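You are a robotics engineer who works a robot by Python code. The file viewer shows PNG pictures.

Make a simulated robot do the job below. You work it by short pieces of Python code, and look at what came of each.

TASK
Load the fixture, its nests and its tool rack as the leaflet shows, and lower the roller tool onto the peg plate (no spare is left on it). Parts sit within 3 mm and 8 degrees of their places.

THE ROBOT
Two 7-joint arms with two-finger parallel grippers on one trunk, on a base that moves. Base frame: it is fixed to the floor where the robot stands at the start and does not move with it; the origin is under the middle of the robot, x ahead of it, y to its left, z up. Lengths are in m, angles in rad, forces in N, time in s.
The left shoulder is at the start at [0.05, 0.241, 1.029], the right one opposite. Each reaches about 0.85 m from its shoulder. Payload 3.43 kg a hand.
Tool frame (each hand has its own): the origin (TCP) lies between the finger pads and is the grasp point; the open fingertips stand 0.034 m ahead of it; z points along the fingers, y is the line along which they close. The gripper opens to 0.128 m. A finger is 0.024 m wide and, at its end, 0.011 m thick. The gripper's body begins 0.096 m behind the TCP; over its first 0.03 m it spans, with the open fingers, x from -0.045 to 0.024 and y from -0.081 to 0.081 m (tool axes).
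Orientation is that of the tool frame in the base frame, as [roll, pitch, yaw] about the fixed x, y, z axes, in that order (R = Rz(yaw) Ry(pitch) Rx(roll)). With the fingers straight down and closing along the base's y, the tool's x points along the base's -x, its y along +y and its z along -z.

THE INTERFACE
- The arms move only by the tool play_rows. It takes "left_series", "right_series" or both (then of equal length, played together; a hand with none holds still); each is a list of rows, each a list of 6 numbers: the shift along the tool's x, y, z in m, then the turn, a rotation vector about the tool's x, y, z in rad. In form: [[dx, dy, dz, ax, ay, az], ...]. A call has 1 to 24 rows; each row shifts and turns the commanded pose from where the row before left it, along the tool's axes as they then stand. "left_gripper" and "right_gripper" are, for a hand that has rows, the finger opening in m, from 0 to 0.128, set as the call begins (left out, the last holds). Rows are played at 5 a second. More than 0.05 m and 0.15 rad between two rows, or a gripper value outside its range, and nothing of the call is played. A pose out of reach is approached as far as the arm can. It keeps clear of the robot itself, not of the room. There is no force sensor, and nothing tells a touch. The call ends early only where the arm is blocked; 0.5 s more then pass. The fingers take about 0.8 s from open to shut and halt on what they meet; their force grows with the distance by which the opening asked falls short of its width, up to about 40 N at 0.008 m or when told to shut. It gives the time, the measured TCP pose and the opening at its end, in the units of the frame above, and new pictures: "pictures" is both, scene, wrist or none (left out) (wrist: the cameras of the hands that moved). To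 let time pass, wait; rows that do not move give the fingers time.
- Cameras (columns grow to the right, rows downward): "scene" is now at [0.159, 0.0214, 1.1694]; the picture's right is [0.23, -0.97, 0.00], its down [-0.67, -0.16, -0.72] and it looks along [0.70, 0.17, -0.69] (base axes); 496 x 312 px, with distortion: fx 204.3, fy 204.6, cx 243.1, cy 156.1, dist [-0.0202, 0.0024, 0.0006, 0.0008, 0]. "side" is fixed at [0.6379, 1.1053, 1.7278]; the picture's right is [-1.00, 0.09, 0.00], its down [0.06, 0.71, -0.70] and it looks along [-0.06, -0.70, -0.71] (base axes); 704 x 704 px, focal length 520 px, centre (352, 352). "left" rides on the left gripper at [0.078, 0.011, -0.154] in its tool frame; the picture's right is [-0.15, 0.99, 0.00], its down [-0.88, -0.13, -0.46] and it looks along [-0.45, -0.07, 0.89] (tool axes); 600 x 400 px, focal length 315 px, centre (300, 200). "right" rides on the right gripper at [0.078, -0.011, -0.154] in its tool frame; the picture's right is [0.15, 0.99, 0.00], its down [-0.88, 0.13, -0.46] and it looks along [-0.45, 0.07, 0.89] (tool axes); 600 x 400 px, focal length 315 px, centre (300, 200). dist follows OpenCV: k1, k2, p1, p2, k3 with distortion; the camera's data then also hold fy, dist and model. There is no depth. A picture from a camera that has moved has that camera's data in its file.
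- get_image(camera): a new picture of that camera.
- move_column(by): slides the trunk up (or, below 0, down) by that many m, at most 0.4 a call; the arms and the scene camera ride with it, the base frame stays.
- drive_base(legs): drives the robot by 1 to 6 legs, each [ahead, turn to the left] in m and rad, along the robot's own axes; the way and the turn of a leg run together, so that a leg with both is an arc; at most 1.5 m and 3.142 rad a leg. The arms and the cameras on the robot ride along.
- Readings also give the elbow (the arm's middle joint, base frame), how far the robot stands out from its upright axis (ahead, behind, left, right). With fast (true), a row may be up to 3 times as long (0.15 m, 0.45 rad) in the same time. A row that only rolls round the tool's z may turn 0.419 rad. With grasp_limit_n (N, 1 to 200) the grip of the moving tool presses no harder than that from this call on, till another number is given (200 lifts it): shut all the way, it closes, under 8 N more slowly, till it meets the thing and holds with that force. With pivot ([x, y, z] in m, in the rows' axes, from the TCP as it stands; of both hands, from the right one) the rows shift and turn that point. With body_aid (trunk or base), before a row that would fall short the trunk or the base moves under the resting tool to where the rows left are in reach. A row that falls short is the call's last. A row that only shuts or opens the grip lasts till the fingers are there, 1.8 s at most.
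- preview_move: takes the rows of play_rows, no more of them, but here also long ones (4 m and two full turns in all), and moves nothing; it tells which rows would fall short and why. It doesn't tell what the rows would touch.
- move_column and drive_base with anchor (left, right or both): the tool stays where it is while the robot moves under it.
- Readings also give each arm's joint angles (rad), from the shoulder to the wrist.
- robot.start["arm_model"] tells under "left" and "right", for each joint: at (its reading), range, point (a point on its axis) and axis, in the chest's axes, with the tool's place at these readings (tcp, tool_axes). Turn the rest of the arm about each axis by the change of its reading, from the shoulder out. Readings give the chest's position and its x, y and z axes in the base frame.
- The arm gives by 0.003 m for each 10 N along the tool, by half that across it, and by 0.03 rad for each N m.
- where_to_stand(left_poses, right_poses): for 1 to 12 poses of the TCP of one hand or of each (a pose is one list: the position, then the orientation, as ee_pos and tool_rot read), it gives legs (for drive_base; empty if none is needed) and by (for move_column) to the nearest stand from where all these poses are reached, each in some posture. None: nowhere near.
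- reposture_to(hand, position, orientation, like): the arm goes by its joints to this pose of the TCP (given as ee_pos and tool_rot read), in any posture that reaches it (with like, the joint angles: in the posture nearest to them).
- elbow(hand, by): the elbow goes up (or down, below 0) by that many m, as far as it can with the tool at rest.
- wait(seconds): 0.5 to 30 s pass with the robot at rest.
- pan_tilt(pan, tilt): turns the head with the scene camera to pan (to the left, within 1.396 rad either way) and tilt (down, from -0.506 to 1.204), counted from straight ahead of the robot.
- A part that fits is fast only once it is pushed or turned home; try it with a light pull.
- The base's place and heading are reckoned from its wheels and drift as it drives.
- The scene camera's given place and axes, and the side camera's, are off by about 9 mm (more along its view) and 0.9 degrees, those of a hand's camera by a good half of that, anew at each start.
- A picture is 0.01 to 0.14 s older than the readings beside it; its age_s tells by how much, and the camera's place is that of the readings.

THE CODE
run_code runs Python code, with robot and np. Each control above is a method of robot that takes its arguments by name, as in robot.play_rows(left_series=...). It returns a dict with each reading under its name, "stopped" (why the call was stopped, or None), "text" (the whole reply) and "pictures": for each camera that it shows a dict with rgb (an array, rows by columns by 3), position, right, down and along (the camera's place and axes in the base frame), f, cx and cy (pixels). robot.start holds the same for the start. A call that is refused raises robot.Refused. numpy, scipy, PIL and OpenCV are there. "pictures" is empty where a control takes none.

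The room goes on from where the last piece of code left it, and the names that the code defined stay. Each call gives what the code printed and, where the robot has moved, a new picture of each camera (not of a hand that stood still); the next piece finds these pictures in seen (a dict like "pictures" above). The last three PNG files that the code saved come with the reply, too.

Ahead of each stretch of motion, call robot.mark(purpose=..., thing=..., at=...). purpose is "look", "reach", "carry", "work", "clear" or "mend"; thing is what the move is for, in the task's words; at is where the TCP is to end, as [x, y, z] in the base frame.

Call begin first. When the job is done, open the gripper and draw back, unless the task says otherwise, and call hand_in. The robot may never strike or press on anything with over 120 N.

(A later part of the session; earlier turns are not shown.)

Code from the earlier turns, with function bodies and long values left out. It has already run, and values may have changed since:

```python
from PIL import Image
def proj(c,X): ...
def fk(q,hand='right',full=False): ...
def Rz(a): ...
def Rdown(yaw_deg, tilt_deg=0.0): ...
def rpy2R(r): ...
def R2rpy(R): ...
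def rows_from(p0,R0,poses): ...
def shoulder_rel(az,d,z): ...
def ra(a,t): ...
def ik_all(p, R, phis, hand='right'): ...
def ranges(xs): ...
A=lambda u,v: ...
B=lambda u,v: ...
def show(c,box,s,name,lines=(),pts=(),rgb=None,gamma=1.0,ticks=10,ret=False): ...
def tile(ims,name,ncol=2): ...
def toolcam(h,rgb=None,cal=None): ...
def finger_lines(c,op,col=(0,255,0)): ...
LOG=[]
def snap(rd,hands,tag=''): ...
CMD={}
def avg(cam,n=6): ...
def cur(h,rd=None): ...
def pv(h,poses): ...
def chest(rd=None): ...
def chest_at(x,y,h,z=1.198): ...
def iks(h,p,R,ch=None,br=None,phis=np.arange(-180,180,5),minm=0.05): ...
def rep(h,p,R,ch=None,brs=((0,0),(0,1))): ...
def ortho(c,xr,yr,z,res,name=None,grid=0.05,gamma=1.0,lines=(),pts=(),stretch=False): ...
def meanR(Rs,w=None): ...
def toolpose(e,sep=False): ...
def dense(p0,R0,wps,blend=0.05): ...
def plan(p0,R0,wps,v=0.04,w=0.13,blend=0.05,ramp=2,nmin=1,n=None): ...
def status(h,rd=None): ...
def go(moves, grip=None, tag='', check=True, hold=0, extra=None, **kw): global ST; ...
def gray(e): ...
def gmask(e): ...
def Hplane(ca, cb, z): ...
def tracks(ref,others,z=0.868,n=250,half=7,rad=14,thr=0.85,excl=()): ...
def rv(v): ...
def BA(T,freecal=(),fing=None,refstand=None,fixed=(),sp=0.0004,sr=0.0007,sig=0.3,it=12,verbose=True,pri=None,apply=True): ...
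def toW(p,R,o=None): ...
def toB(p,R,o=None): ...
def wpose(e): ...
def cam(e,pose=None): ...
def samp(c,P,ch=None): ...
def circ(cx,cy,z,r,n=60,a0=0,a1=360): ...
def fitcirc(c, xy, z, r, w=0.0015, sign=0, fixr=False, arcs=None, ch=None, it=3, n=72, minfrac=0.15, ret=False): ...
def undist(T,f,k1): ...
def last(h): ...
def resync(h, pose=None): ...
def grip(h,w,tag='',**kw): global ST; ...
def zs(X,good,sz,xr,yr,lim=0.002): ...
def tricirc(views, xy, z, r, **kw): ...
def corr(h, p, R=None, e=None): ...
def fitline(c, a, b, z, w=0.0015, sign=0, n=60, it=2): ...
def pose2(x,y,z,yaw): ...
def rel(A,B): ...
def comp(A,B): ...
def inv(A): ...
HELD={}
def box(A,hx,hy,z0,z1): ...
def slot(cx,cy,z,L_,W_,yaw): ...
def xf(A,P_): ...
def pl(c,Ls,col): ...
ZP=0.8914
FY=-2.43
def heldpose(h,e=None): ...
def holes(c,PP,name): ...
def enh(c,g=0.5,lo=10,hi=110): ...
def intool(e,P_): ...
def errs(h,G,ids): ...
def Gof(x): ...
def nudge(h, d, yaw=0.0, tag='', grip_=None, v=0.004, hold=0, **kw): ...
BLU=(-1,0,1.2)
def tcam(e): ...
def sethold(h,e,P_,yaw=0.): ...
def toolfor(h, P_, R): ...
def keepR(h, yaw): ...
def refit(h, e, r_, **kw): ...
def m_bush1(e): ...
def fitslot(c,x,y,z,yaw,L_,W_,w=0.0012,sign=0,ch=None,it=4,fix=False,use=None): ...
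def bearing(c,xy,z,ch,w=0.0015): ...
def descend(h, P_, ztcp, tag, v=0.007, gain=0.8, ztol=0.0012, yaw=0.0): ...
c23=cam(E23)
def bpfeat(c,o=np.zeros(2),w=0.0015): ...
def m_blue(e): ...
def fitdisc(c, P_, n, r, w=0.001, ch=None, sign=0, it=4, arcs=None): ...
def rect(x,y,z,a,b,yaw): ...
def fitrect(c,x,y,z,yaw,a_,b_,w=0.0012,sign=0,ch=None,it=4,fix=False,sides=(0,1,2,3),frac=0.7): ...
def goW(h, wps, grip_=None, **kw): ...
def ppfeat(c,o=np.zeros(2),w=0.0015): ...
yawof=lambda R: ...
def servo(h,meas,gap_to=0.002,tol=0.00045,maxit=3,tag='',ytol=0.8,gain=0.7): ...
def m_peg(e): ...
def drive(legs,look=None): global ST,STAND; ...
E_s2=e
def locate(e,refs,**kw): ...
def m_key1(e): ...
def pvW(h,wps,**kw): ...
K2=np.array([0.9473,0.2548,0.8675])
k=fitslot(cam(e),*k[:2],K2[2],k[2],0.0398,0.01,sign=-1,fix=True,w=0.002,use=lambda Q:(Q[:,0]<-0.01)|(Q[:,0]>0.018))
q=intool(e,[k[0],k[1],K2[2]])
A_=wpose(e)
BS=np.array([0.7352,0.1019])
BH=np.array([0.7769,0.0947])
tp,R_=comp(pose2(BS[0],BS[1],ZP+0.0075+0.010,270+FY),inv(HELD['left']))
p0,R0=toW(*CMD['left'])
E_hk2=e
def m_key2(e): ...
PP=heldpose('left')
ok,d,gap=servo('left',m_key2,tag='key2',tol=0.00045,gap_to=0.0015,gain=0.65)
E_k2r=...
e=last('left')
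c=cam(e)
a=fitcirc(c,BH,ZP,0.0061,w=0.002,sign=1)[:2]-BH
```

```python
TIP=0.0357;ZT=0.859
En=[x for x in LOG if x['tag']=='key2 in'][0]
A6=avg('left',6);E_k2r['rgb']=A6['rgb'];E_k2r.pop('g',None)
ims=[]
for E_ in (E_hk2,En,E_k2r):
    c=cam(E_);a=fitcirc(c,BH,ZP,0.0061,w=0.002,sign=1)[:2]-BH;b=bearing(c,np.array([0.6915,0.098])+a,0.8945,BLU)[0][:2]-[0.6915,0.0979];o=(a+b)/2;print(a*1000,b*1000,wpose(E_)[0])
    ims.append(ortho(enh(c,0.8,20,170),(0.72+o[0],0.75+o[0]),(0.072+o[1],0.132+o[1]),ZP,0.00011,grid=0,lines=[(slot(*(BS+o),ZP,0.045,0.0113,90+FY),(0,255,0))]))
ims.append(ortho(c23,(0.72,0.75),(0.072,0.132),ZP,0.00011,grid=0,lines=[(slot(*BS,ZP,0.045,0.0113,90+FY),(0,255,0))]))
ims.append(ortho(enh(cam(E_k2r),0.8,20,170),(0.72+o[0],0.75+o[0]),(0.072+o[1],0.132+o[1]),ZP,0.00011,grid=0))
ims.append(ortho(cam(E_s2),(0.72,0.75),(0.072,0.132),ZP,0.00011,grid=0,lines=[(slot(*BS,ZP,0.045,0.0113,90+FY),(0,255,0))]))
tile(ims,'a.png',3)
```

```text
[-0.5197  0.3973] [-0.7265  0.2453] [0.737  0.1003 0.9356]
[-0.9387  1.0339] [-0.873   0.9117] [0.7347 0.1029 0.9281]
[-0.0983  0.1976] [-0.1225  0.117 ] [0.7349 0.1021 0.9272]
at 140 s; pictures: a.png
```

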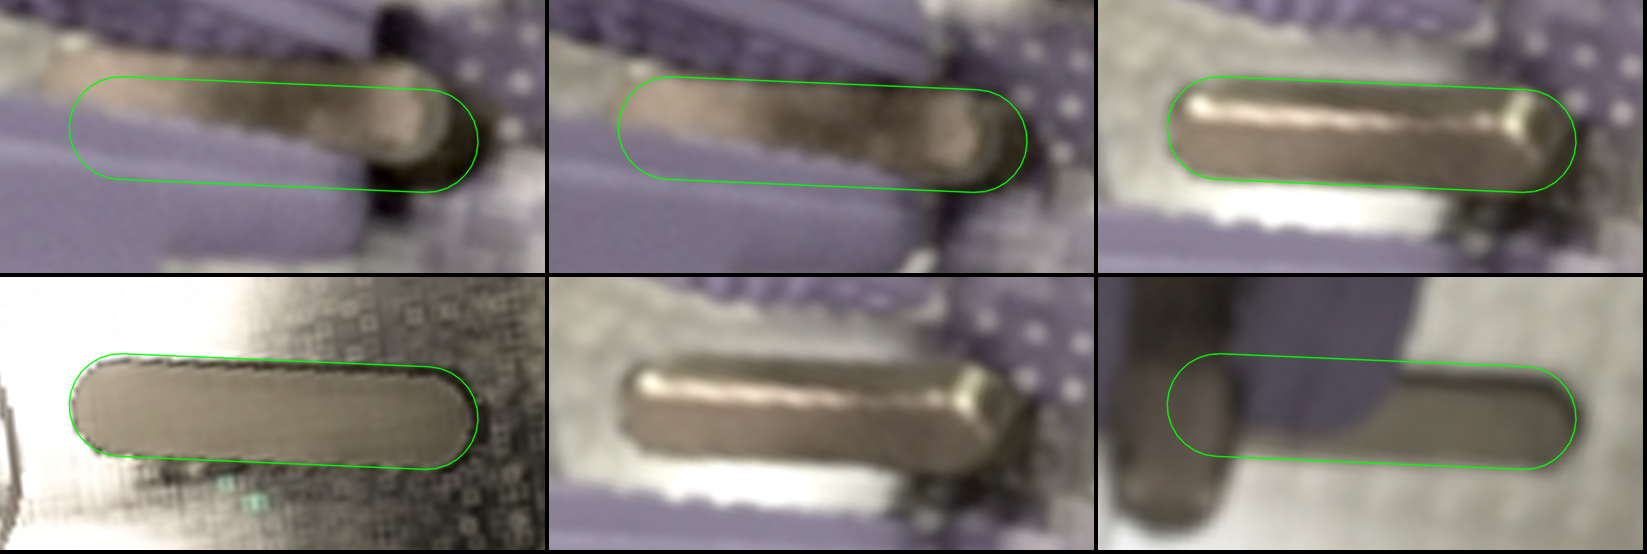

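```python
BS=np.array([0.7349,0.1019])
robot.mark(purpose="mend",thing="second key",at=[0.735,0.102,0.927])
e=grip('left',0.0,'key2 squared',grasp_limit_n=10);E_sq=e
def kview(E_,ol=True):
    c=cam(E_);a=fitcirc(c,BH,ZP,0.0061,w=0.002,sign=1)[:2]-BH;b=bearing(c,np.array([0.6915,0.098])+a,0.8945,BLU)[0][:2]-[0.6915,0.0979];o=(a+b)/2;A_=wpose(E_);print('tip',A_[0]+A_[1][:,2]*TIP-[*o,0])
    return ortho(enh(c,0.8,20,170),(0.72+o[0],0.75+o[0]),(0.072+o[1],0.132+o[1]),ZP,0.00011,grid=0,lines=[(slot(*(BS+o),ZP,0.045,0.0109,90+FY),(0,255,0))] if ol else [])
tile([kview(En),kview(e)],'a.png',2)
```

```text
left t=141.0 pos [0.7354 0.1053 0.9257] err mm [-0.  -2.   2.3] mrad [-0.6 -2.6 -5.6] open 0.012 q [ 1.88  1.23 -2.08  1.76  1.64 -1.35  2.98] el [0.68 0.39 1.23] stop None
tip [0.7355 0.1019 0.8924]
tip [0.7348 0.1012 0.8915]
at 141 s; pictures: scene, left, side, a.png
```

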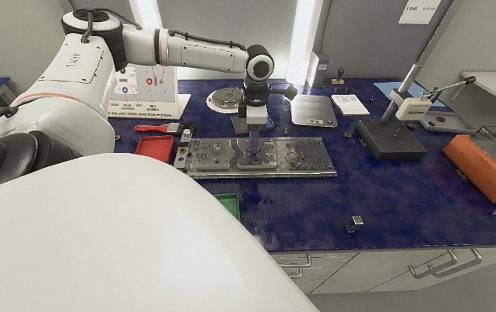

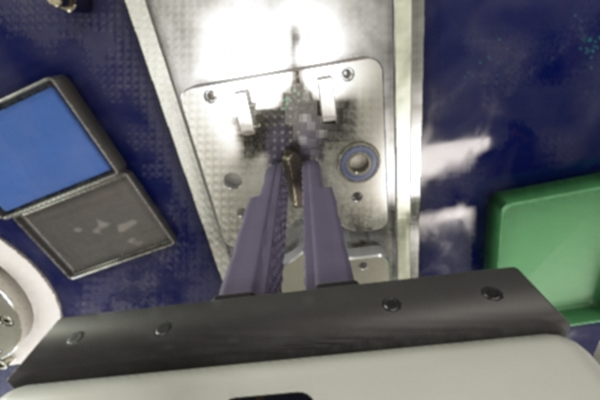

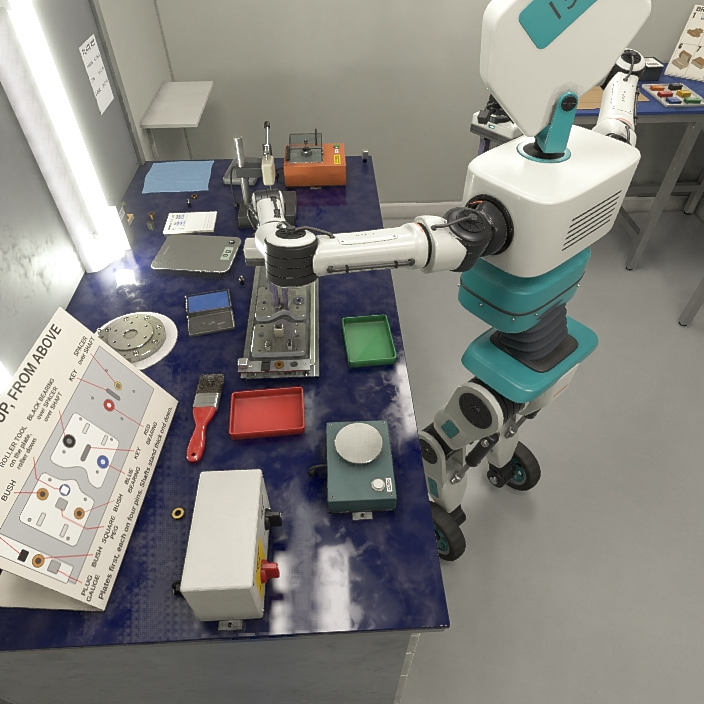

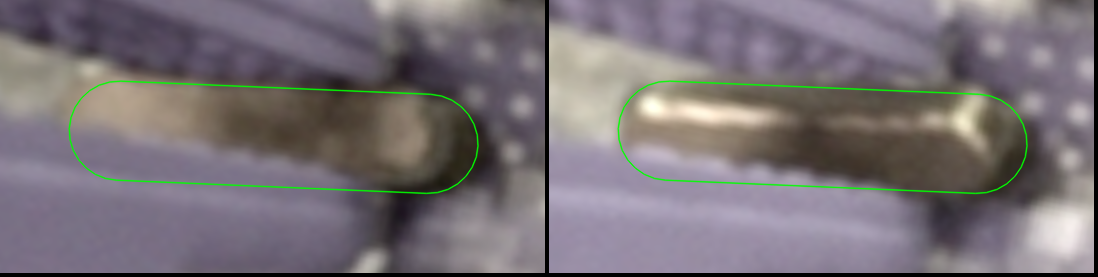

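```python
pc,Rc=CMD['left']
e=go({'left':[(pc+[0,0,0.0125],Rc,0.003),(pc+[0.015,-0.0006,0.0125],Rc,0.003),(pc+[0.015,-0.0006,0.0062],Rc)]},tag='key2 aside',v=0.006,check=False,ramp=1)
print(wpose(e)[0][2]-TIP-ZP)
e=grip('left',0.02,'key2 laid flat')
c=cam(e);k=fitslot(c,0.751,0.101,ZP+0.0075,90+FY,0.0398,0.01,w=0.003,it=6);print(k,intool(e,[k[0],k[1],ZP+0.0075]),wpose(e)[0][2]-TIP-ZP)
show(c,(245,130,345,220),6,'a.png',pl(c,[slot(k[0],k[1],ZP+0.0075,k[3],k[4],k[2])],(255,0,0)),gamma=0.9)
```

```text
left t=142.8 pos [0.7514 0.1046 0.9304] err mm [ 1.2 -1.7  0.9] mrad [-1.3 -2.1 -4.6] open 0.012 q [ 1.88  1.23 -2.06  1.71  1.65 -1.36  2.93] el [0.68 0.39 1.23] stop None
0.004508489984976216
left t=143.6 pos [0.75   0.1054 0.9313] err mm [ 0.5 -1.4  0.7] mrad [-1.3 -2.  -5.1] open 0.0202 q [ 1.88  1.23 -2.06  1.71  1.65 -1.36  2.93] el [0.68 0.39 1.23] stop None
[ 0.7526  0.1015 88.0473  0.0389  0.0098  0.0001] [ 0.0001 -0.0027  0.032 ] 0.003819385507496942
at 144 s; pictures: scene, left, side, a.png
```

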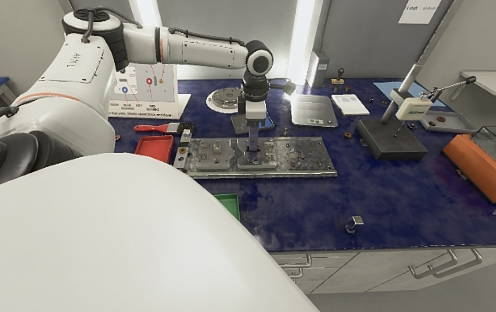

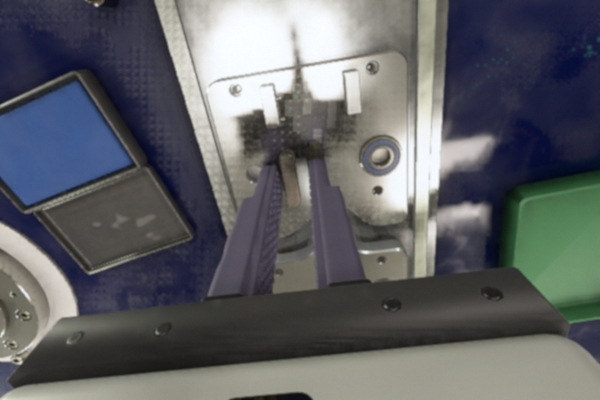

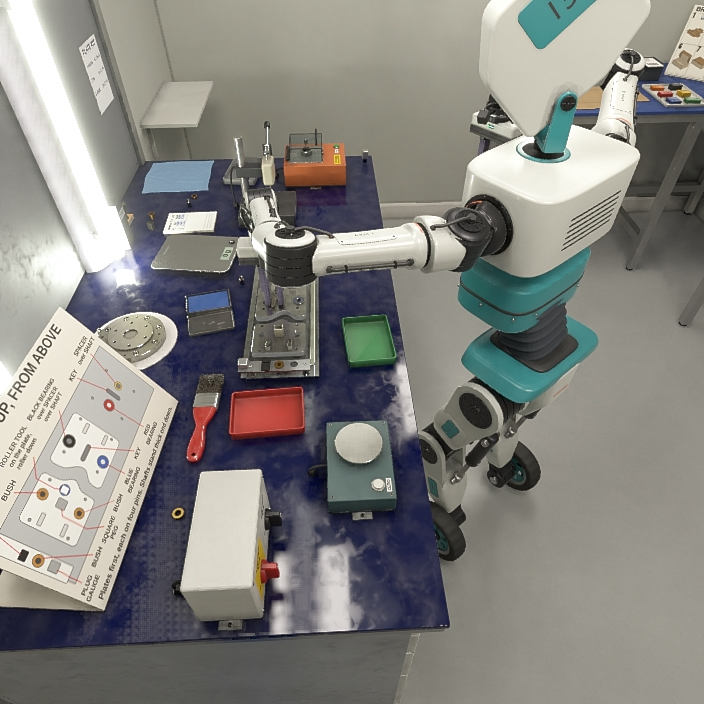

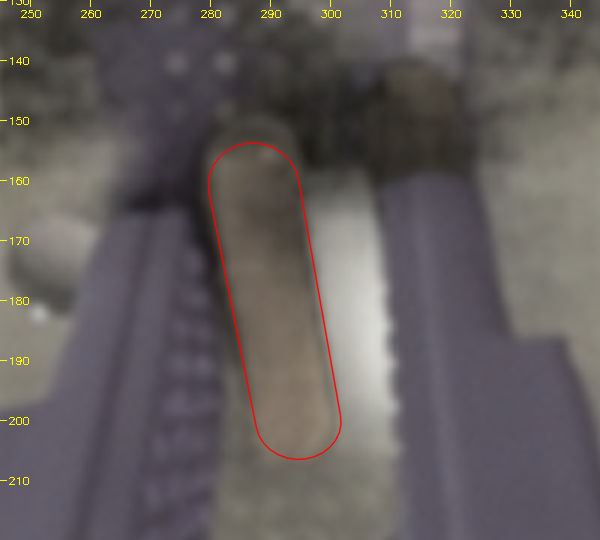

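```python
import inspect
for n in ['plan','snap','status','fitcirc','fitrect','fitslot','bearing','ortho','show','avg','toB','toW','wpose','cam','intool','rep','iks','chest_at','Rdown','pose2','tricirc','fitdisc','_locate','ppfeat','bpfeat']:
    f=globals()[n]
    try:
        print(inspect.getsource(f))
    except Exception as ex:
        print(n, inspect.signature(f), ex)
e=last('left');print(wpose(e))
show(cam(e),(0,0,600,400),2,'a.png')
```

```text
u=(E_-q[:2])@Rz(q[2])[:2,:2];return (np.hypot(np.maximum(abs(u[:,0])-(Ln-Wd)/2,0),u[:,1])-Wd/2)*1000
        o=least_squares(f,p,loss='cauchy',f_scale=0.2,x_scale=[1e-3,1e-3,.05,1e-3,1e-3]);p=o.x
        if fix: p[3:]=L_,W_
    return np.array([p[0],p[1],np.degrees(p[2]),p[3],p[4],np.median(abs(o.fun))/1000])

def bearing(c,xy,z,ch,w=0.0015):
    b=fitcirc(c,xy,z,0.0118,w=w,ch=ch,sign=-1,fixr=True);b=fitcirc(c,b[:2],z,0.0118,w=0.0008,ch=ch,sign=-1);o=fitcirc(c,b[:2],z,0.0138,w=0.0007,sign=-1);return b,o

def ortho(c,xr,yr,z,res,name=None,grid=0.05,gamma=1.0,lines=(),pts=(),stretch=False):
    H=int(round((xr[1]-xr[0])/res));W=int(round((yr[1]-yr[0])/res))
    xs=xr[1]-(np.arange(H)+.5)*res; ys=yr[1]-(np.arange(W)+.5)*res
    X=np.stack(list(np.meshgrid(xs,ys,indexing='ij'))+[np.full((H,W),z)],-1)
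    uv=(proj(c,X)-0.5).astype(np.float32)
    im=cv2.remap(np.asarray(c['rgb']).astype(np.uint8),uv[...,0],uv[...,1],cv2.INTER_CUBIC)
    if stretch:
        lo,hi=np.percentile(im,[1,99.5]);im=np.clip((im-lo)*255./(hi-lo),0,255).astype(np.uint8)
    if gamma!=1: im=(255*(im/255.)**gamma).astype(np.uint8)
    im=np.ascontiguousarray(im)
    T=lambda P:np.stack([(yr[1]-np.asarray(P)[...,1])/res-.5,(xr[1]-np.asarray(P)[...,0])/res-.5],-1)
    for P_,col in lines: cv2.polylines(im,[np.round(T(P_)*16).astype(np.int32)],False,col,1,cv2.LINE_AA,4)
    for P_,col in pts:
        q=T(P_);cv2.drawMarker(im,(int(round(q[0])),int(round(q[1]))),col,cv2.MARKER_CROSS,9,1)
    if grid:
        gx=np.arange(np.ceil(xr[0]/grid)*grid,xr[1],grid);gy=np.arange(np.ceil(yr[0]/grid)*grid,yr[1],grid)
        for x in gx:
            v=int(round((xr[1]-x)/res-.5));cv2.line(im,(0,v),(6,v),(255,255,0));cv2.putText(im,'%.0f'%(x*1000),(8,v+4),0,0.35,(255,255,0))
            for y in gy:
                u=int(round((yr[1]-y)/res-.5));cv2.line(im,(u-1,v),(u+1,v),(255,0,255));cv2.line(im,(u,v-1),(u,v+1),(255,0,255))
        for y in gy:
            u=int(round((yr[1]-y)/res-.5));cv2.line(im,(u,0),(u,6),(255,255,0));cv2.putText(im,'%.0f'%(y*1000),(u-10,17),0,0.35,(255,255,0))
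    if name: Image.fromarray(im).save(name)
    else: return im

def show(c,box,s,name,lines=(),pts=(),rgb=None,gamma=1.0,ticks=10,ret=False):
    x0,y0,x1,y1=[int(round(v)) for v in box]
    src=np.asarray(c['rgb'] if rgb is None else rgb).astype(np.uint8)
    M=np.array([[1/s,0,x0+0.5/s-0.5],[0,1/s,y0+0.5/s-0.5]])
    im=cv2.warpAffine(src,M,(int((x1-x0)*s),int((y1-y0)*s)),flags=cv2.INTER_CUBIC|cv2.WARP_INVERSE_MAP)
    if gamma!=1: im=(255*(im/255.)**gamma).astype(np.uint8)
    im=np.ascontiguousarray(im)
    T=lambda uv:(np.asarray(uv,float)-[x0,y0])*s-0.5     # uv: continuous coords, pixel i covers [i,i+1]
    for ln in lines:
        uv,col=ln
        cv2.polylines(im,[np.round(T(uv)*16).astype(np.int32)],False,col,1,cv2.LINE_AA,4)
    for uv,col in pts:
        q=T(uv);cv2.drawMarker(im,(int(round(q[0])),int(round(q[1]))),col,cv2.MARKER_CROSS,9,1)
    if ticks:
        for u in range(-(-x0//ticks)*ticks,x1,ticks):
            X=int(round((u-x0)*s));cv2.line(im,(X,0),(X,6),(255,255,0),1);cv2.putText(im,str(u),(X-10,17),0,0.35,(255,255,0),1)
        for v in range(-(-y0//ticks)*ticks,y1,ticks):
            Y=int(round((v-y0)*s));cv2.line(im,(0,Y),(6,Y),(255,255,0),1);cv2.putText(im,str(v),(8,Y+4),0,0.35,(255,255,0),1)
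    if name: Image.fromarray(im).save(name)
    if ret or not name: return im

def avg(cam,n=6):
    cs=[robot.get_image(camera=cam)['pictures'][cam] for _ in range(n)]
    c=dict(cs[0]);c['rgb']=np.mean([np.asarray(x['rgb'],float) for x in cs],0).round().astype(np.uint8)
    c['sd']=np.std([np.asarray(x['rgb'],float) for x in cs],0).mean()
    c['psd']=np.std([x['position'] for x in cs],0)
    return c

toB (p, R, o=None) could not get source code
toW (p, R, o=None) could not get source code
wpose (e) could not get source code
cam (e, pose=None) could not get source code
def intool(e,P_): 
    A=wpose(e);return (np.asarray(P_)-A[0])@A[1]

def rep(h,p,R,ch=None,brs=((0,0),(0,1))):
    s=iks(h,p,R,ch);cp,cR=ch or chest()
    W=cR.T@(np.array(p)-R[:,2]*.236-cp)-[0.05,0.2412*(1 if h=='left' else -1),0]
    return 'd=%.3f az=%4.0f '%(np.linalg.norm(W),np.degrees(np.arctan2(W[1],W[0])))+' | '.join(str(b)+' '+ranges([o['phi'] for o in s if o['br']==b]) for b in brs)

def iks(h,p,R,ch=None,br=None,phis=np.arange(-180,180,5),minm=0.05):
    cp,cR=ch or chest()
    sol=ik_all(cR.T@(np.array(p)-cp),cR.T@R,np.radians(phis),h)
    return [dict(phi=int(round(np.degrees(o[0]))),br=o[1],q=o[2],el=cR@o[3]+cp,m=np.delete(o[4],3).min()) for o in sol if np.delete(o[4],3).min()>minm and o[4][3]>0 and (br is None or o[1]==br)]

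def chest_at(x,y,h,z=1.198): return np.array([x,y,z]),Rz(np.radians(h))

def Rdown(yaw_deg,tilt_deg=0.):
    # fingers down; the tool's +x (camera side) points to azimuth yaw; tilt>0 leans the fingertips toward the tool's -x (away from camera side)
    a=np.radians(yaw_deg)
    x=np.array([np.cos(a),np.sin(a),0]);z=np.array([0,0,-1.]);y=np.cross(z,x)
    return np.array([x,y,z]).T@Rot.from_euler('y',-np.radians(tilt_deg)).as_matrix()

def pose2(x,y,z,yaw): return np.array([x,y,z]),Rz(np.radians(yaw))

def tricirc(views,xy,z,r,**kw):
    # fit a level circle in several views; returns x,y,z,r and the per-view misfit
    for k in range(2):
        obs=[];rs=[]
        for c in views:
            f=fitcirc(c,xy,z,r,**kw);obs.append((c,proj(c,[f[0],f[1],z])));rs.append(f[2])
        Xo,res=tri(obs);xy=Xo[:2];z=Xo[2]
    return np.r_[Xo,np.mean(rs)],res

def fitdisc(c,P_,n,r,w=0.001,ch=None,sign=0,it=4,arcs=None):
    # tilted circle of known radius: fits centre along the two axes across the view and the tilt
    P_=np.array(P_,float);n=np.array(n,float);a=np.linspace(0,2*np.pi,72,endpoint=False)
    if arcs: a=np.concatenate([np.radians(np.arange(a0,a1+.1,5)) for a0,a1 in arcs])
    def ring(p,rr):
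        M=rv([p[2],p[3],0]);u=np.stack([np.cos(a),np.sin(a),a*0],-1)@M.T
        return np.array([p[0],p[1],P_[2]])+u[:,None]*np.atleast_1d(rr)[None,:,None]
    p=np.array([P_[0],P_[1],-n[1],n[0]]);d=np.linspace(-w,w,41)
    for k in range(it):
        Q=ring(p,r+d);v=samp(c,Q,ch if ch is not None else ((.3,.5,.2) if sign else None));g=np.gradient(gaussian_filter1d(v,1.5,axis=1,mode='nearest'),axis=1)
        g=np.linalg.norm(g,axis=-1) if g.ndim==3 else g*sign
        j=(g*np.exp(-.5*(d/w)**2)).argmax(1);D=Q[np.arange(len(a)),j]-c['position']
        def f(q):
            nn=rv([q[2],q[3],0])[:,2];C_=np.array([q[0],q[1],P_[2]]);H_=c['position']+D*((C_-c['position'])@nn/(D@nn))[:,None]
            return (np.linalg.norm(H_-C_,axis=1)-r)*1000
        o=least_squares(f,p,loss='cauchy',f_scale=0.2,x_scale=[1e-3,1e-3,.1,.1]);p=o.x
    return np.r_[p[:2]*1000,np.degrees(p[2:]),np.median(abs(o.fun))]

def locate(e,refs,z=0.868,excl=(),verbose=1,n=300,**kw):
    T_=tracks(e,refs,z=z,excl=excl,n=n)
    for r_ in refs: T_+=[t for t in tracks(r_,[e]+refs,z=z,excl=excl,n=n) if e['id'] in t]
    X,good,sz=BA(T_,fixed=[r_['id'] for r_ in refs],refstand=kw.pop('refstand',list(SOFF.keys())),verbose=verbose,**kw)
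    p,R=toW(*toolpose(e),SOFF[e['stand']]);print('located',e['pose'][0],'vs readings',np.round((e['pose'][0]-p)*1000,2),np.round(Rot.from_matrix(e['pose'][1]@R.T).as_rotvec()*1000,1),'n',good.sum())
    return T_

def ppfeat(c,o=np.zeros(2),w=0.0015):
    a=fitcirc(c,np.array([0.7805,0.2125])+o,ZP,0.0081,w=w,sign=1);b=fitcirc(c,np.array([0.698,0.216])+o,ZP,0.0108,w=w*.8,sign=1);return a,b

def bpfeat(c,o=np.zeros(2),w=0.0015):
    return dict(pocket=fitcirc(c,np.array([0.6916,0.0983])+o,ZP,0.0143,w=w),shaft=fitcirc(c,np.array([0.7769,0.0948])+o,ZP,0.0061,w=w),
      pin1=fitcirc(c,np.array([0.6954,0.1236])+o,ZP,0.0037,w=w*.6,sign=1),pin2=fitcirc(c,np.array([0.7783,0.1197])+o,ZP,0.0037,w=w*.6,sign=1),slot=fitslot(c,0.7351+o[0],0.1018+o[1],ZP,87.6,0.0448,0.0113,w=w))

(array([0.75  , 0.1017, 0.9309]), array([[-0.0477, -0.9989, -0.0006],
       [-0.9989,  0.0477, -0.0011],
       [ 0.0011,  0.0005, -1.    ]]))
at 144 s; pictures: a.png
```

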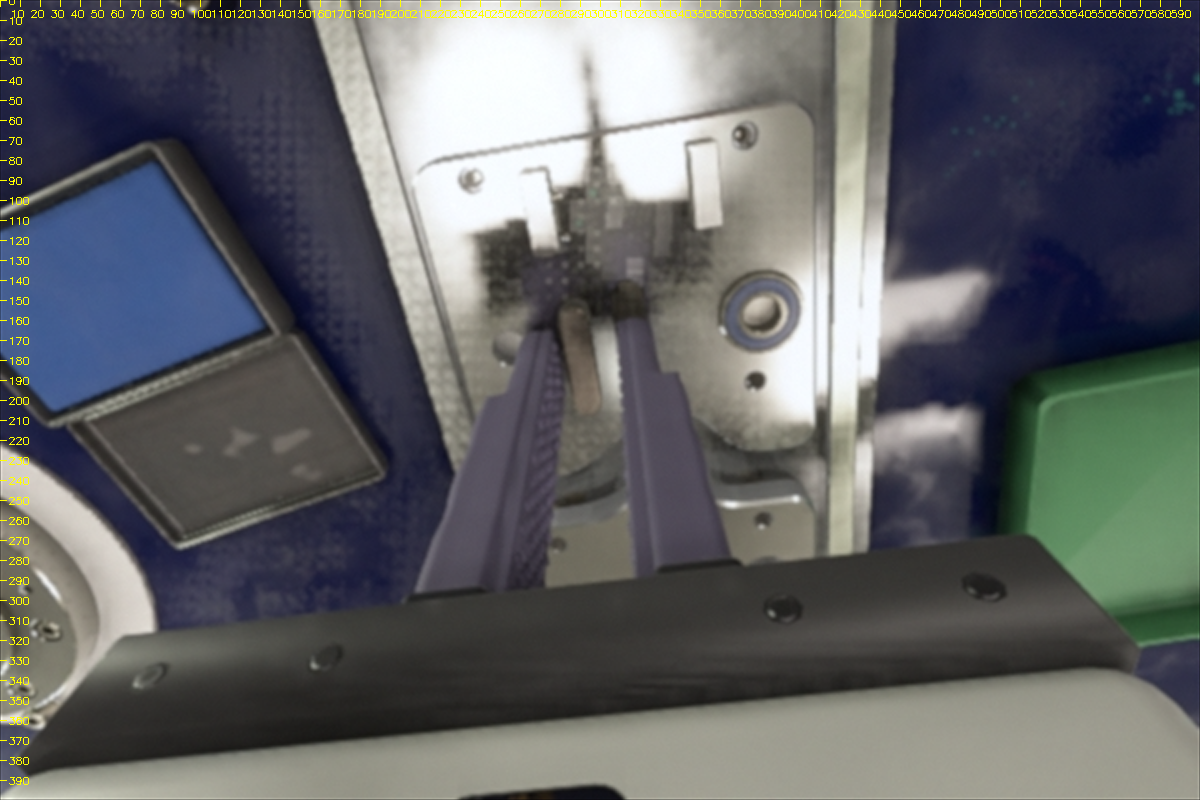

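```python
robot.mark(purpose='mend',thing='second key',at=[0.7349,0.1059,0.931])
e=nudge('left',[0.0015,0,-0.0003],grip_=0.004,tag='key2 regrip',hold=5)
print(wpose(e))
c=cam(e)
ortho(enh(c,0.8,20,170),(0.72,0.775),(0.07,0.135),ZP+0.0075,0.0001,'a.png',grid=0.01)
show(c,(240,120,360,230),8,'b.png')
```

```text
left t=146.2 pos [0.7526 0.1059 0.9309] err mm [ 1.  -0.9  0.8] mrad [-1.  -2.2 -4.8] open 0.0092 q [ 1.88  1.23 -2.06  1.7   1.65 -1.36  2.93] el [0.68 0.39 1.23] stop None
(array([0.751 , 0.1017, 0.9315]), array([[-0.0483, -0.9988, -0.0005],
       [-0.9988,  0.0483, -0.0008],
       [ 0.0008,  0.0005, -1.    ]]))
at 146 s; pictures: scene, left, side, a.png, b.png
```

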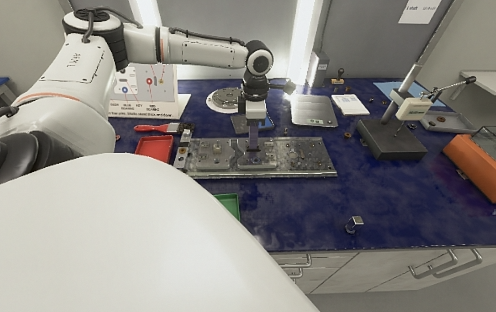

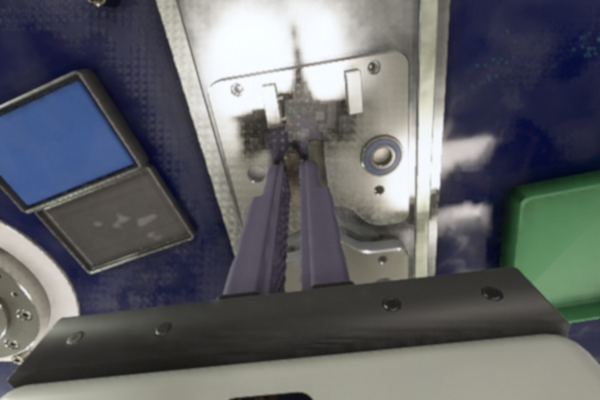

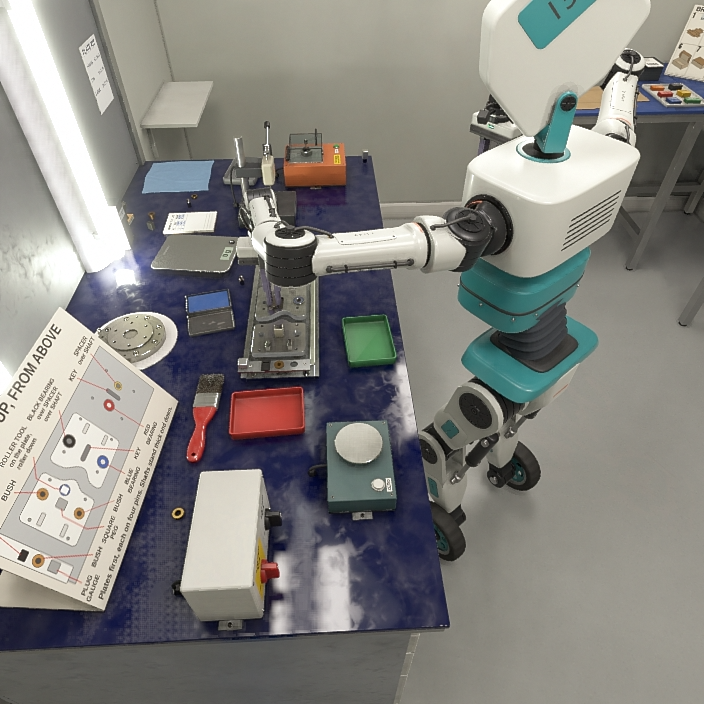

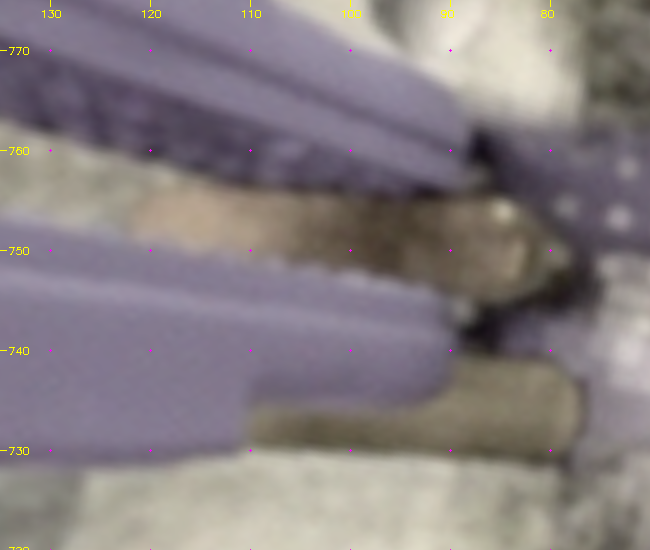

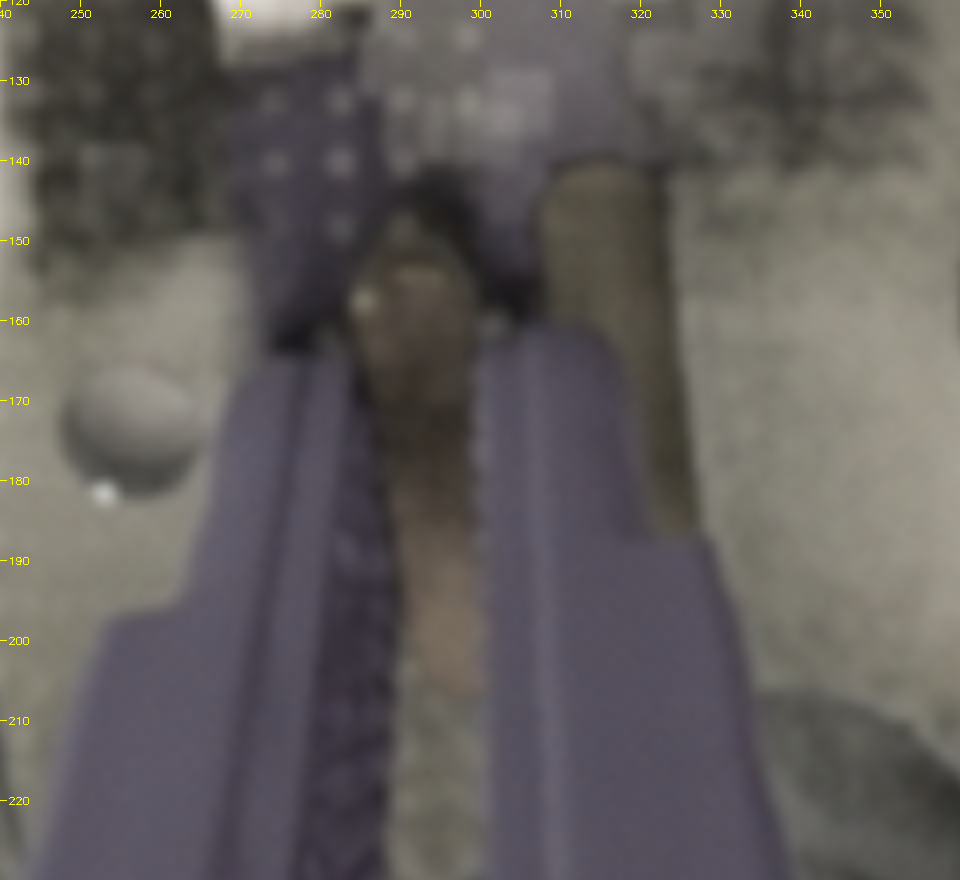

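```python
A=wpose(e)
zt=A[0][2]-(ZP+0.0075)
HELD['left']=(np.array([0.0,0.0,zt]),np.diag([1.,-1,-1]))
PP=heldpose('left',e)
d=BS-PP[0][:2]
pc,Rc=CMD['left']
dy=270+FY-yawof(PP[1])%360
print(d,dy)
R2=Rz(np.radians(dy))@Rc
e=go({'left':[(pc+[0,0,0.004],Rc,0.002),(pc+[d[0]+0.0003,d[1],0.003],R2)]},tag='key2 over slot',v=0.005,hold=2,check=False)
print(m_key2(e))
tile([kview(e),kview(e,False)],'a.png') if False else Image.fromarray(np.vstack([kview(e),kview(e,False)])).save('a.png')
```

```text
held at [0.751  0.1017 0.8989] [ -0.03  -0.04 -92.77]
[-0.0161  0.0002] 0.33593079593794073
left t=147.9 pos [0.7363 0.1081 0.9348] err mm [0.7 0.7 1.6] mrad [-2.3 -1.5 -2.1] open 0.0092 q [ 1.89  1.25 -2.05  1.77  1.64 -1.38  2.99] el [0.68 0.4  1.23] stop None
    [-0.26  0.5 ] [-0.32  0.52]
(array([-0.001 , -0.0006]), np.float64(0.003591194729081648), np.float64(-0.18768240131731773))
tip [0.7359 0.1031 0.8993]
tip [0.7359 0.1031 0.8993]
at 148 s; pictures: scene, left, side, a.png
```

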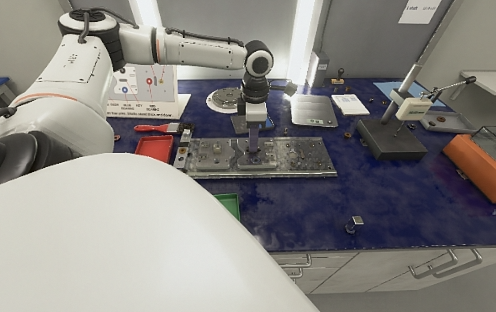

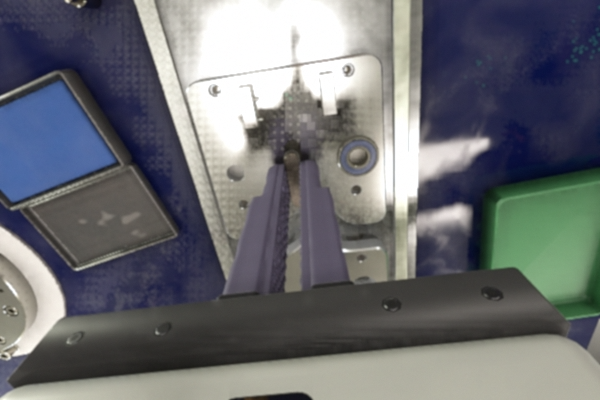

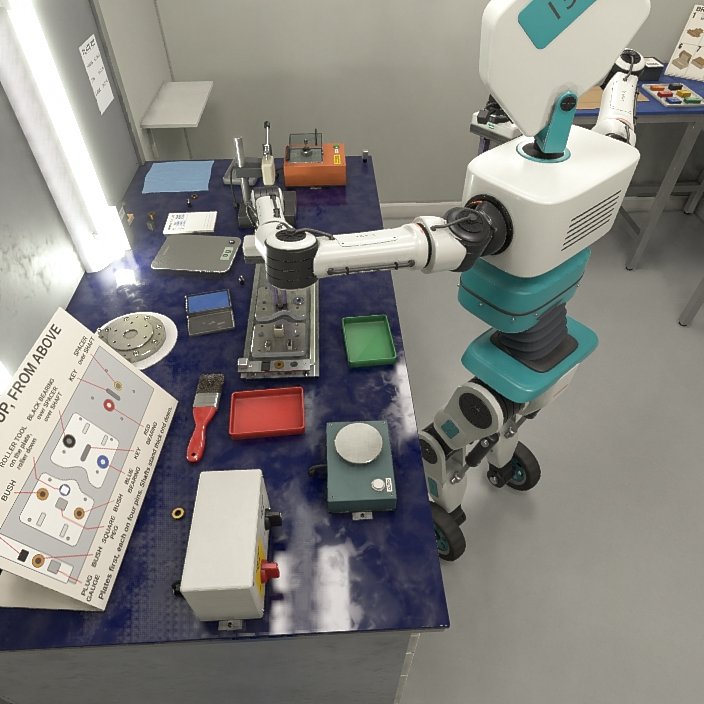

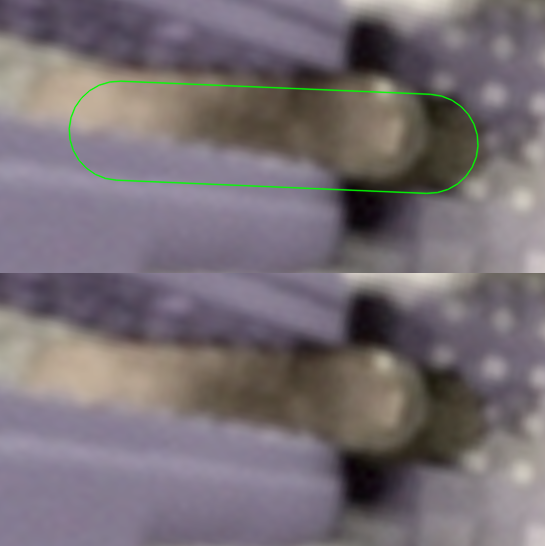

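```python
print(servo('left',m_key2,gap_to=0.0012,tol=0.0003,maxit=2,tag='key2'))
e=last('left')
Image.fromarray(np.vstack([kview(e),kview(e,False)])).resize((1090,1092),Image.BICUBIC).save('a.png')
```

```text
[-0.26  0.5 ] [-0.32  0.52]
  off mm [-0.97 -0.58] gap 3.6 yaw -0.19
left t=148.8 pos [0.7362 0.1061 0.9314] err mm [ 0.6 -0.3  0.8] mrad [-1.4 -1.6 -1.6] open 0.0092 q [ 1.88  1.24 -2.05  1.77  1.63 -1.37  3.  ] el [0.68 0.4  1.23] stop None
    [0.48 0.32] [0.69 0.24]
  off mm [ 0.62 -0.  ] gap 0.1 yaw -0.21
left t=149.3 pos [0.7362 0.1063 0.9323] err mm [ 0.5 -0.3  1.3] mrad [-2. -1. -2.] open 0.0092 q [ 1.88  1.24 -2.05  1.77  1.63 -1.37  2.99] el [0.68 0.4  1.23] stop None
    [0.31 0.28] [0.21 0.28]
  off mm [-0.39 -0.  ] gap 0.9 yaw -0.22
(False, array([-0.0004, -0.    ]), np.float64(0.0009003709174109087))
tip [0.7353 0.102  0.8967]
tip [0.7353 0.102  0.8967]
at 149 s; pictures: scene, left, side, a.png
```

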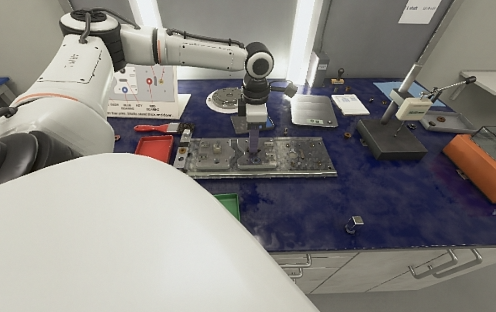

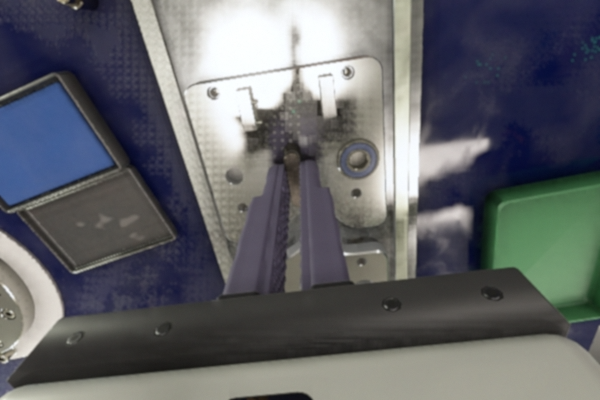

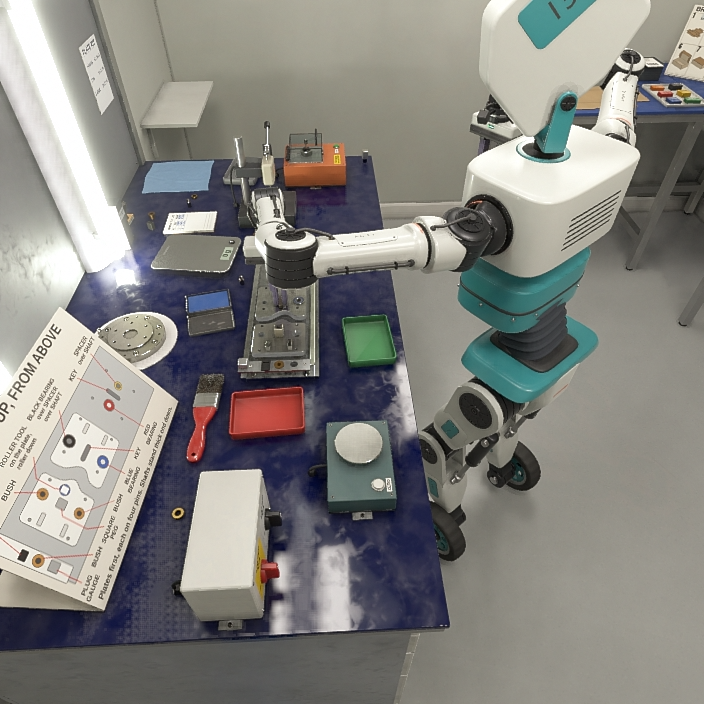

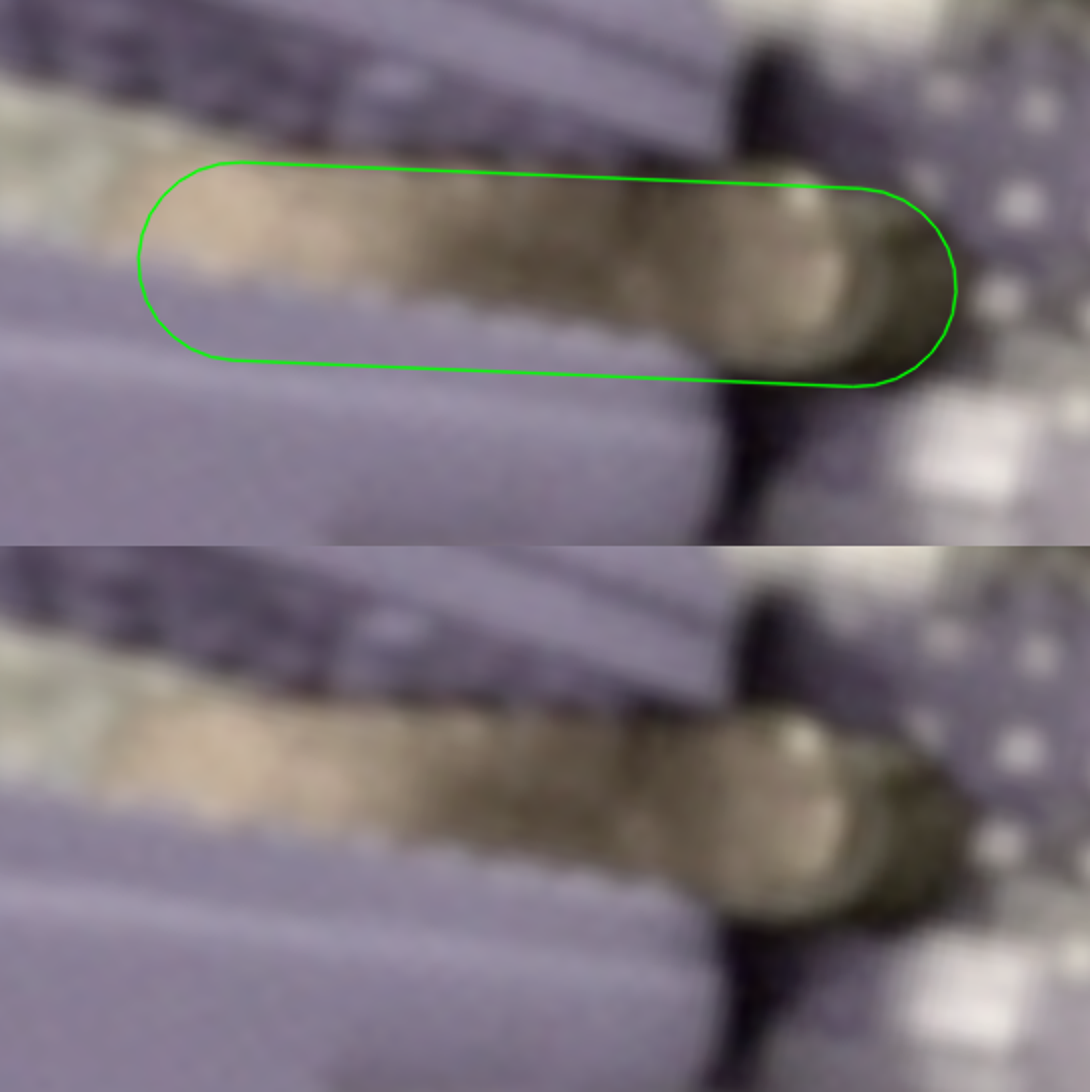

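```python
e=nudge('left',[-0.0002,0,-0.0042],tag='key2 in',v=0.002,hold=2)
print(m_key2(e),wpose(e)[0])
Image.fromarray(np.vstack([kview(e),kview(e,False)])).resize((1090,1092),Image.BICUBIC).save('a.png')
```

```text
left t=150.8 pos [0.7356 0.1054 0.9261] err mm [ 0.3 -1.4  0. ] mrad [-1.4 -1.9 -3. ] open 0.0092 q [ 1.87  1.24 -2.05  1.77  1.63 -1.35  2.99] el [0.69 0.39 1.23] stop None
    [-0.08  0.2 ] [0.01 0.14]
(array([0.0002, 0.    ]), np.float64(-0.004424555699567789), np.float64(-0.1863750105175086)) [0.7347 0.1015 0.927 ]
tip [0.7347 0.1013 0.8913]
tip [0.7347 0.1013 0.8913]
at 151 s; pictures: scene, left, side, a.png
```

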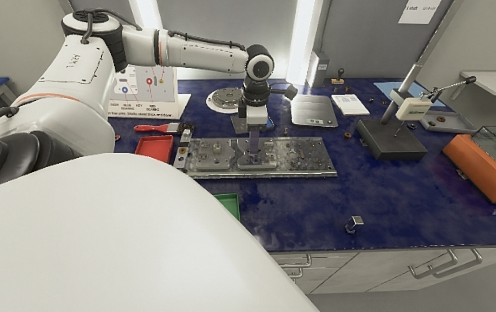

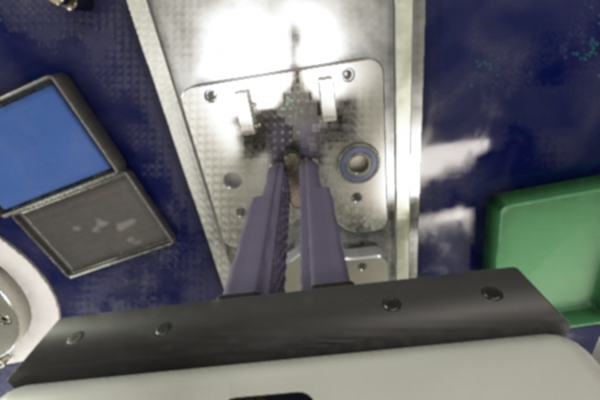

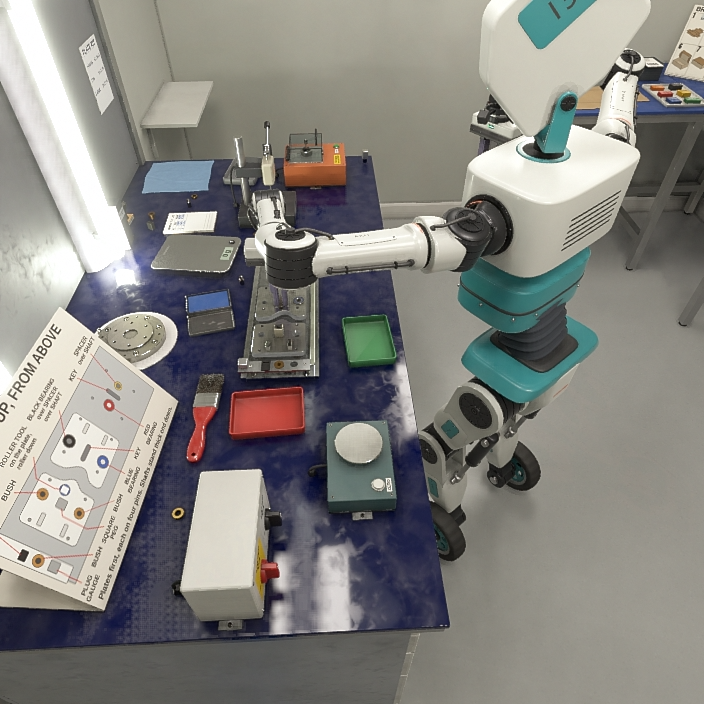

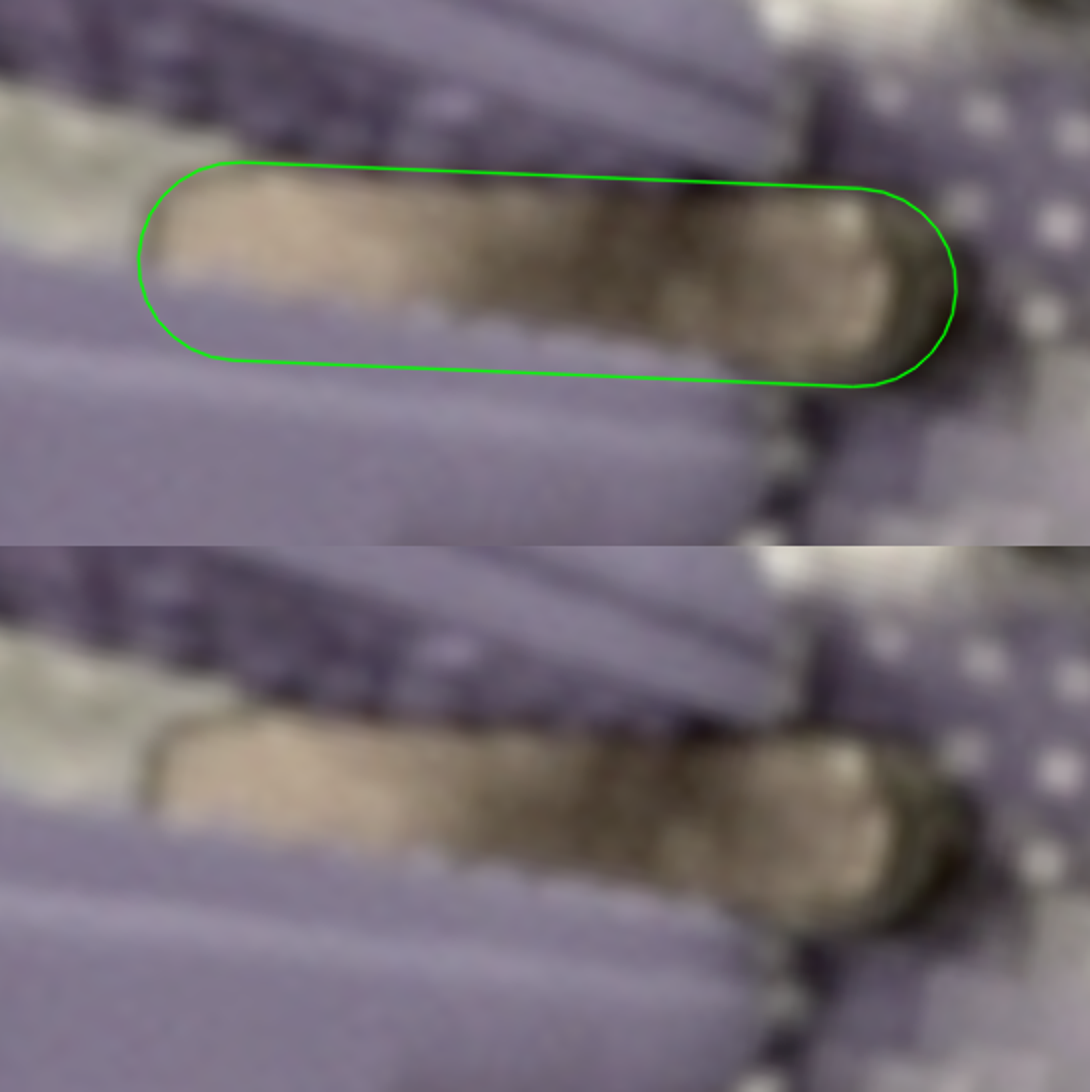

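```python
P=np.array([0.842,-0.025,0.875])
cand=[]
for e_ in LOG:
    try: c=cam(e_)
    except Exception as ex: continue
    d=P-c['position']
    if d@c['along']<0.05: continue
    uv=proj(c,P)
    if 15<uv[0]<585 and 15<uv[1]<260: cand.append((np.linalg.norm(d),e_['id'],e_['tag'],e_.get('hand',e_.get('h')),uv.round(),np.degrees(np.arccos(-d[2]/np.linalg.norm(d))).round()))
cand.sort(key=lambda x:x[0])
for c_ in cand[:30]: print(c_)
print(LOG[-1].keys())
```

```text
(np.float64(0.301016718022647), 18, 'bearing plate over pins', 'right', array([412., 254.]), np.float64(41.0))
(np.float64(0.3786881359333423), 12, 'over fixture', 'right', array([224., 199.]), np.float64(30.0))
(np.float64(0.39471188133042495), 13, 'way to bearing plate', 'right', array([361., 255.]), np.float64(38.0))
(np.float64(0.8386650193913403), 5, 'stand1', 'right', array([194., 233.]), np.float64(38.0))
(np.float64(0.9117275358202311), 4, 'stand1', 'left', array([ 72., 248.]), np.float64(49.0))
dict_keys(['hand', 'tag', 'rgb', 'cam', 'rd', 'stand', 'id', 'cmd'])
at 151 s; pictures: none, as the robot has not moved
```

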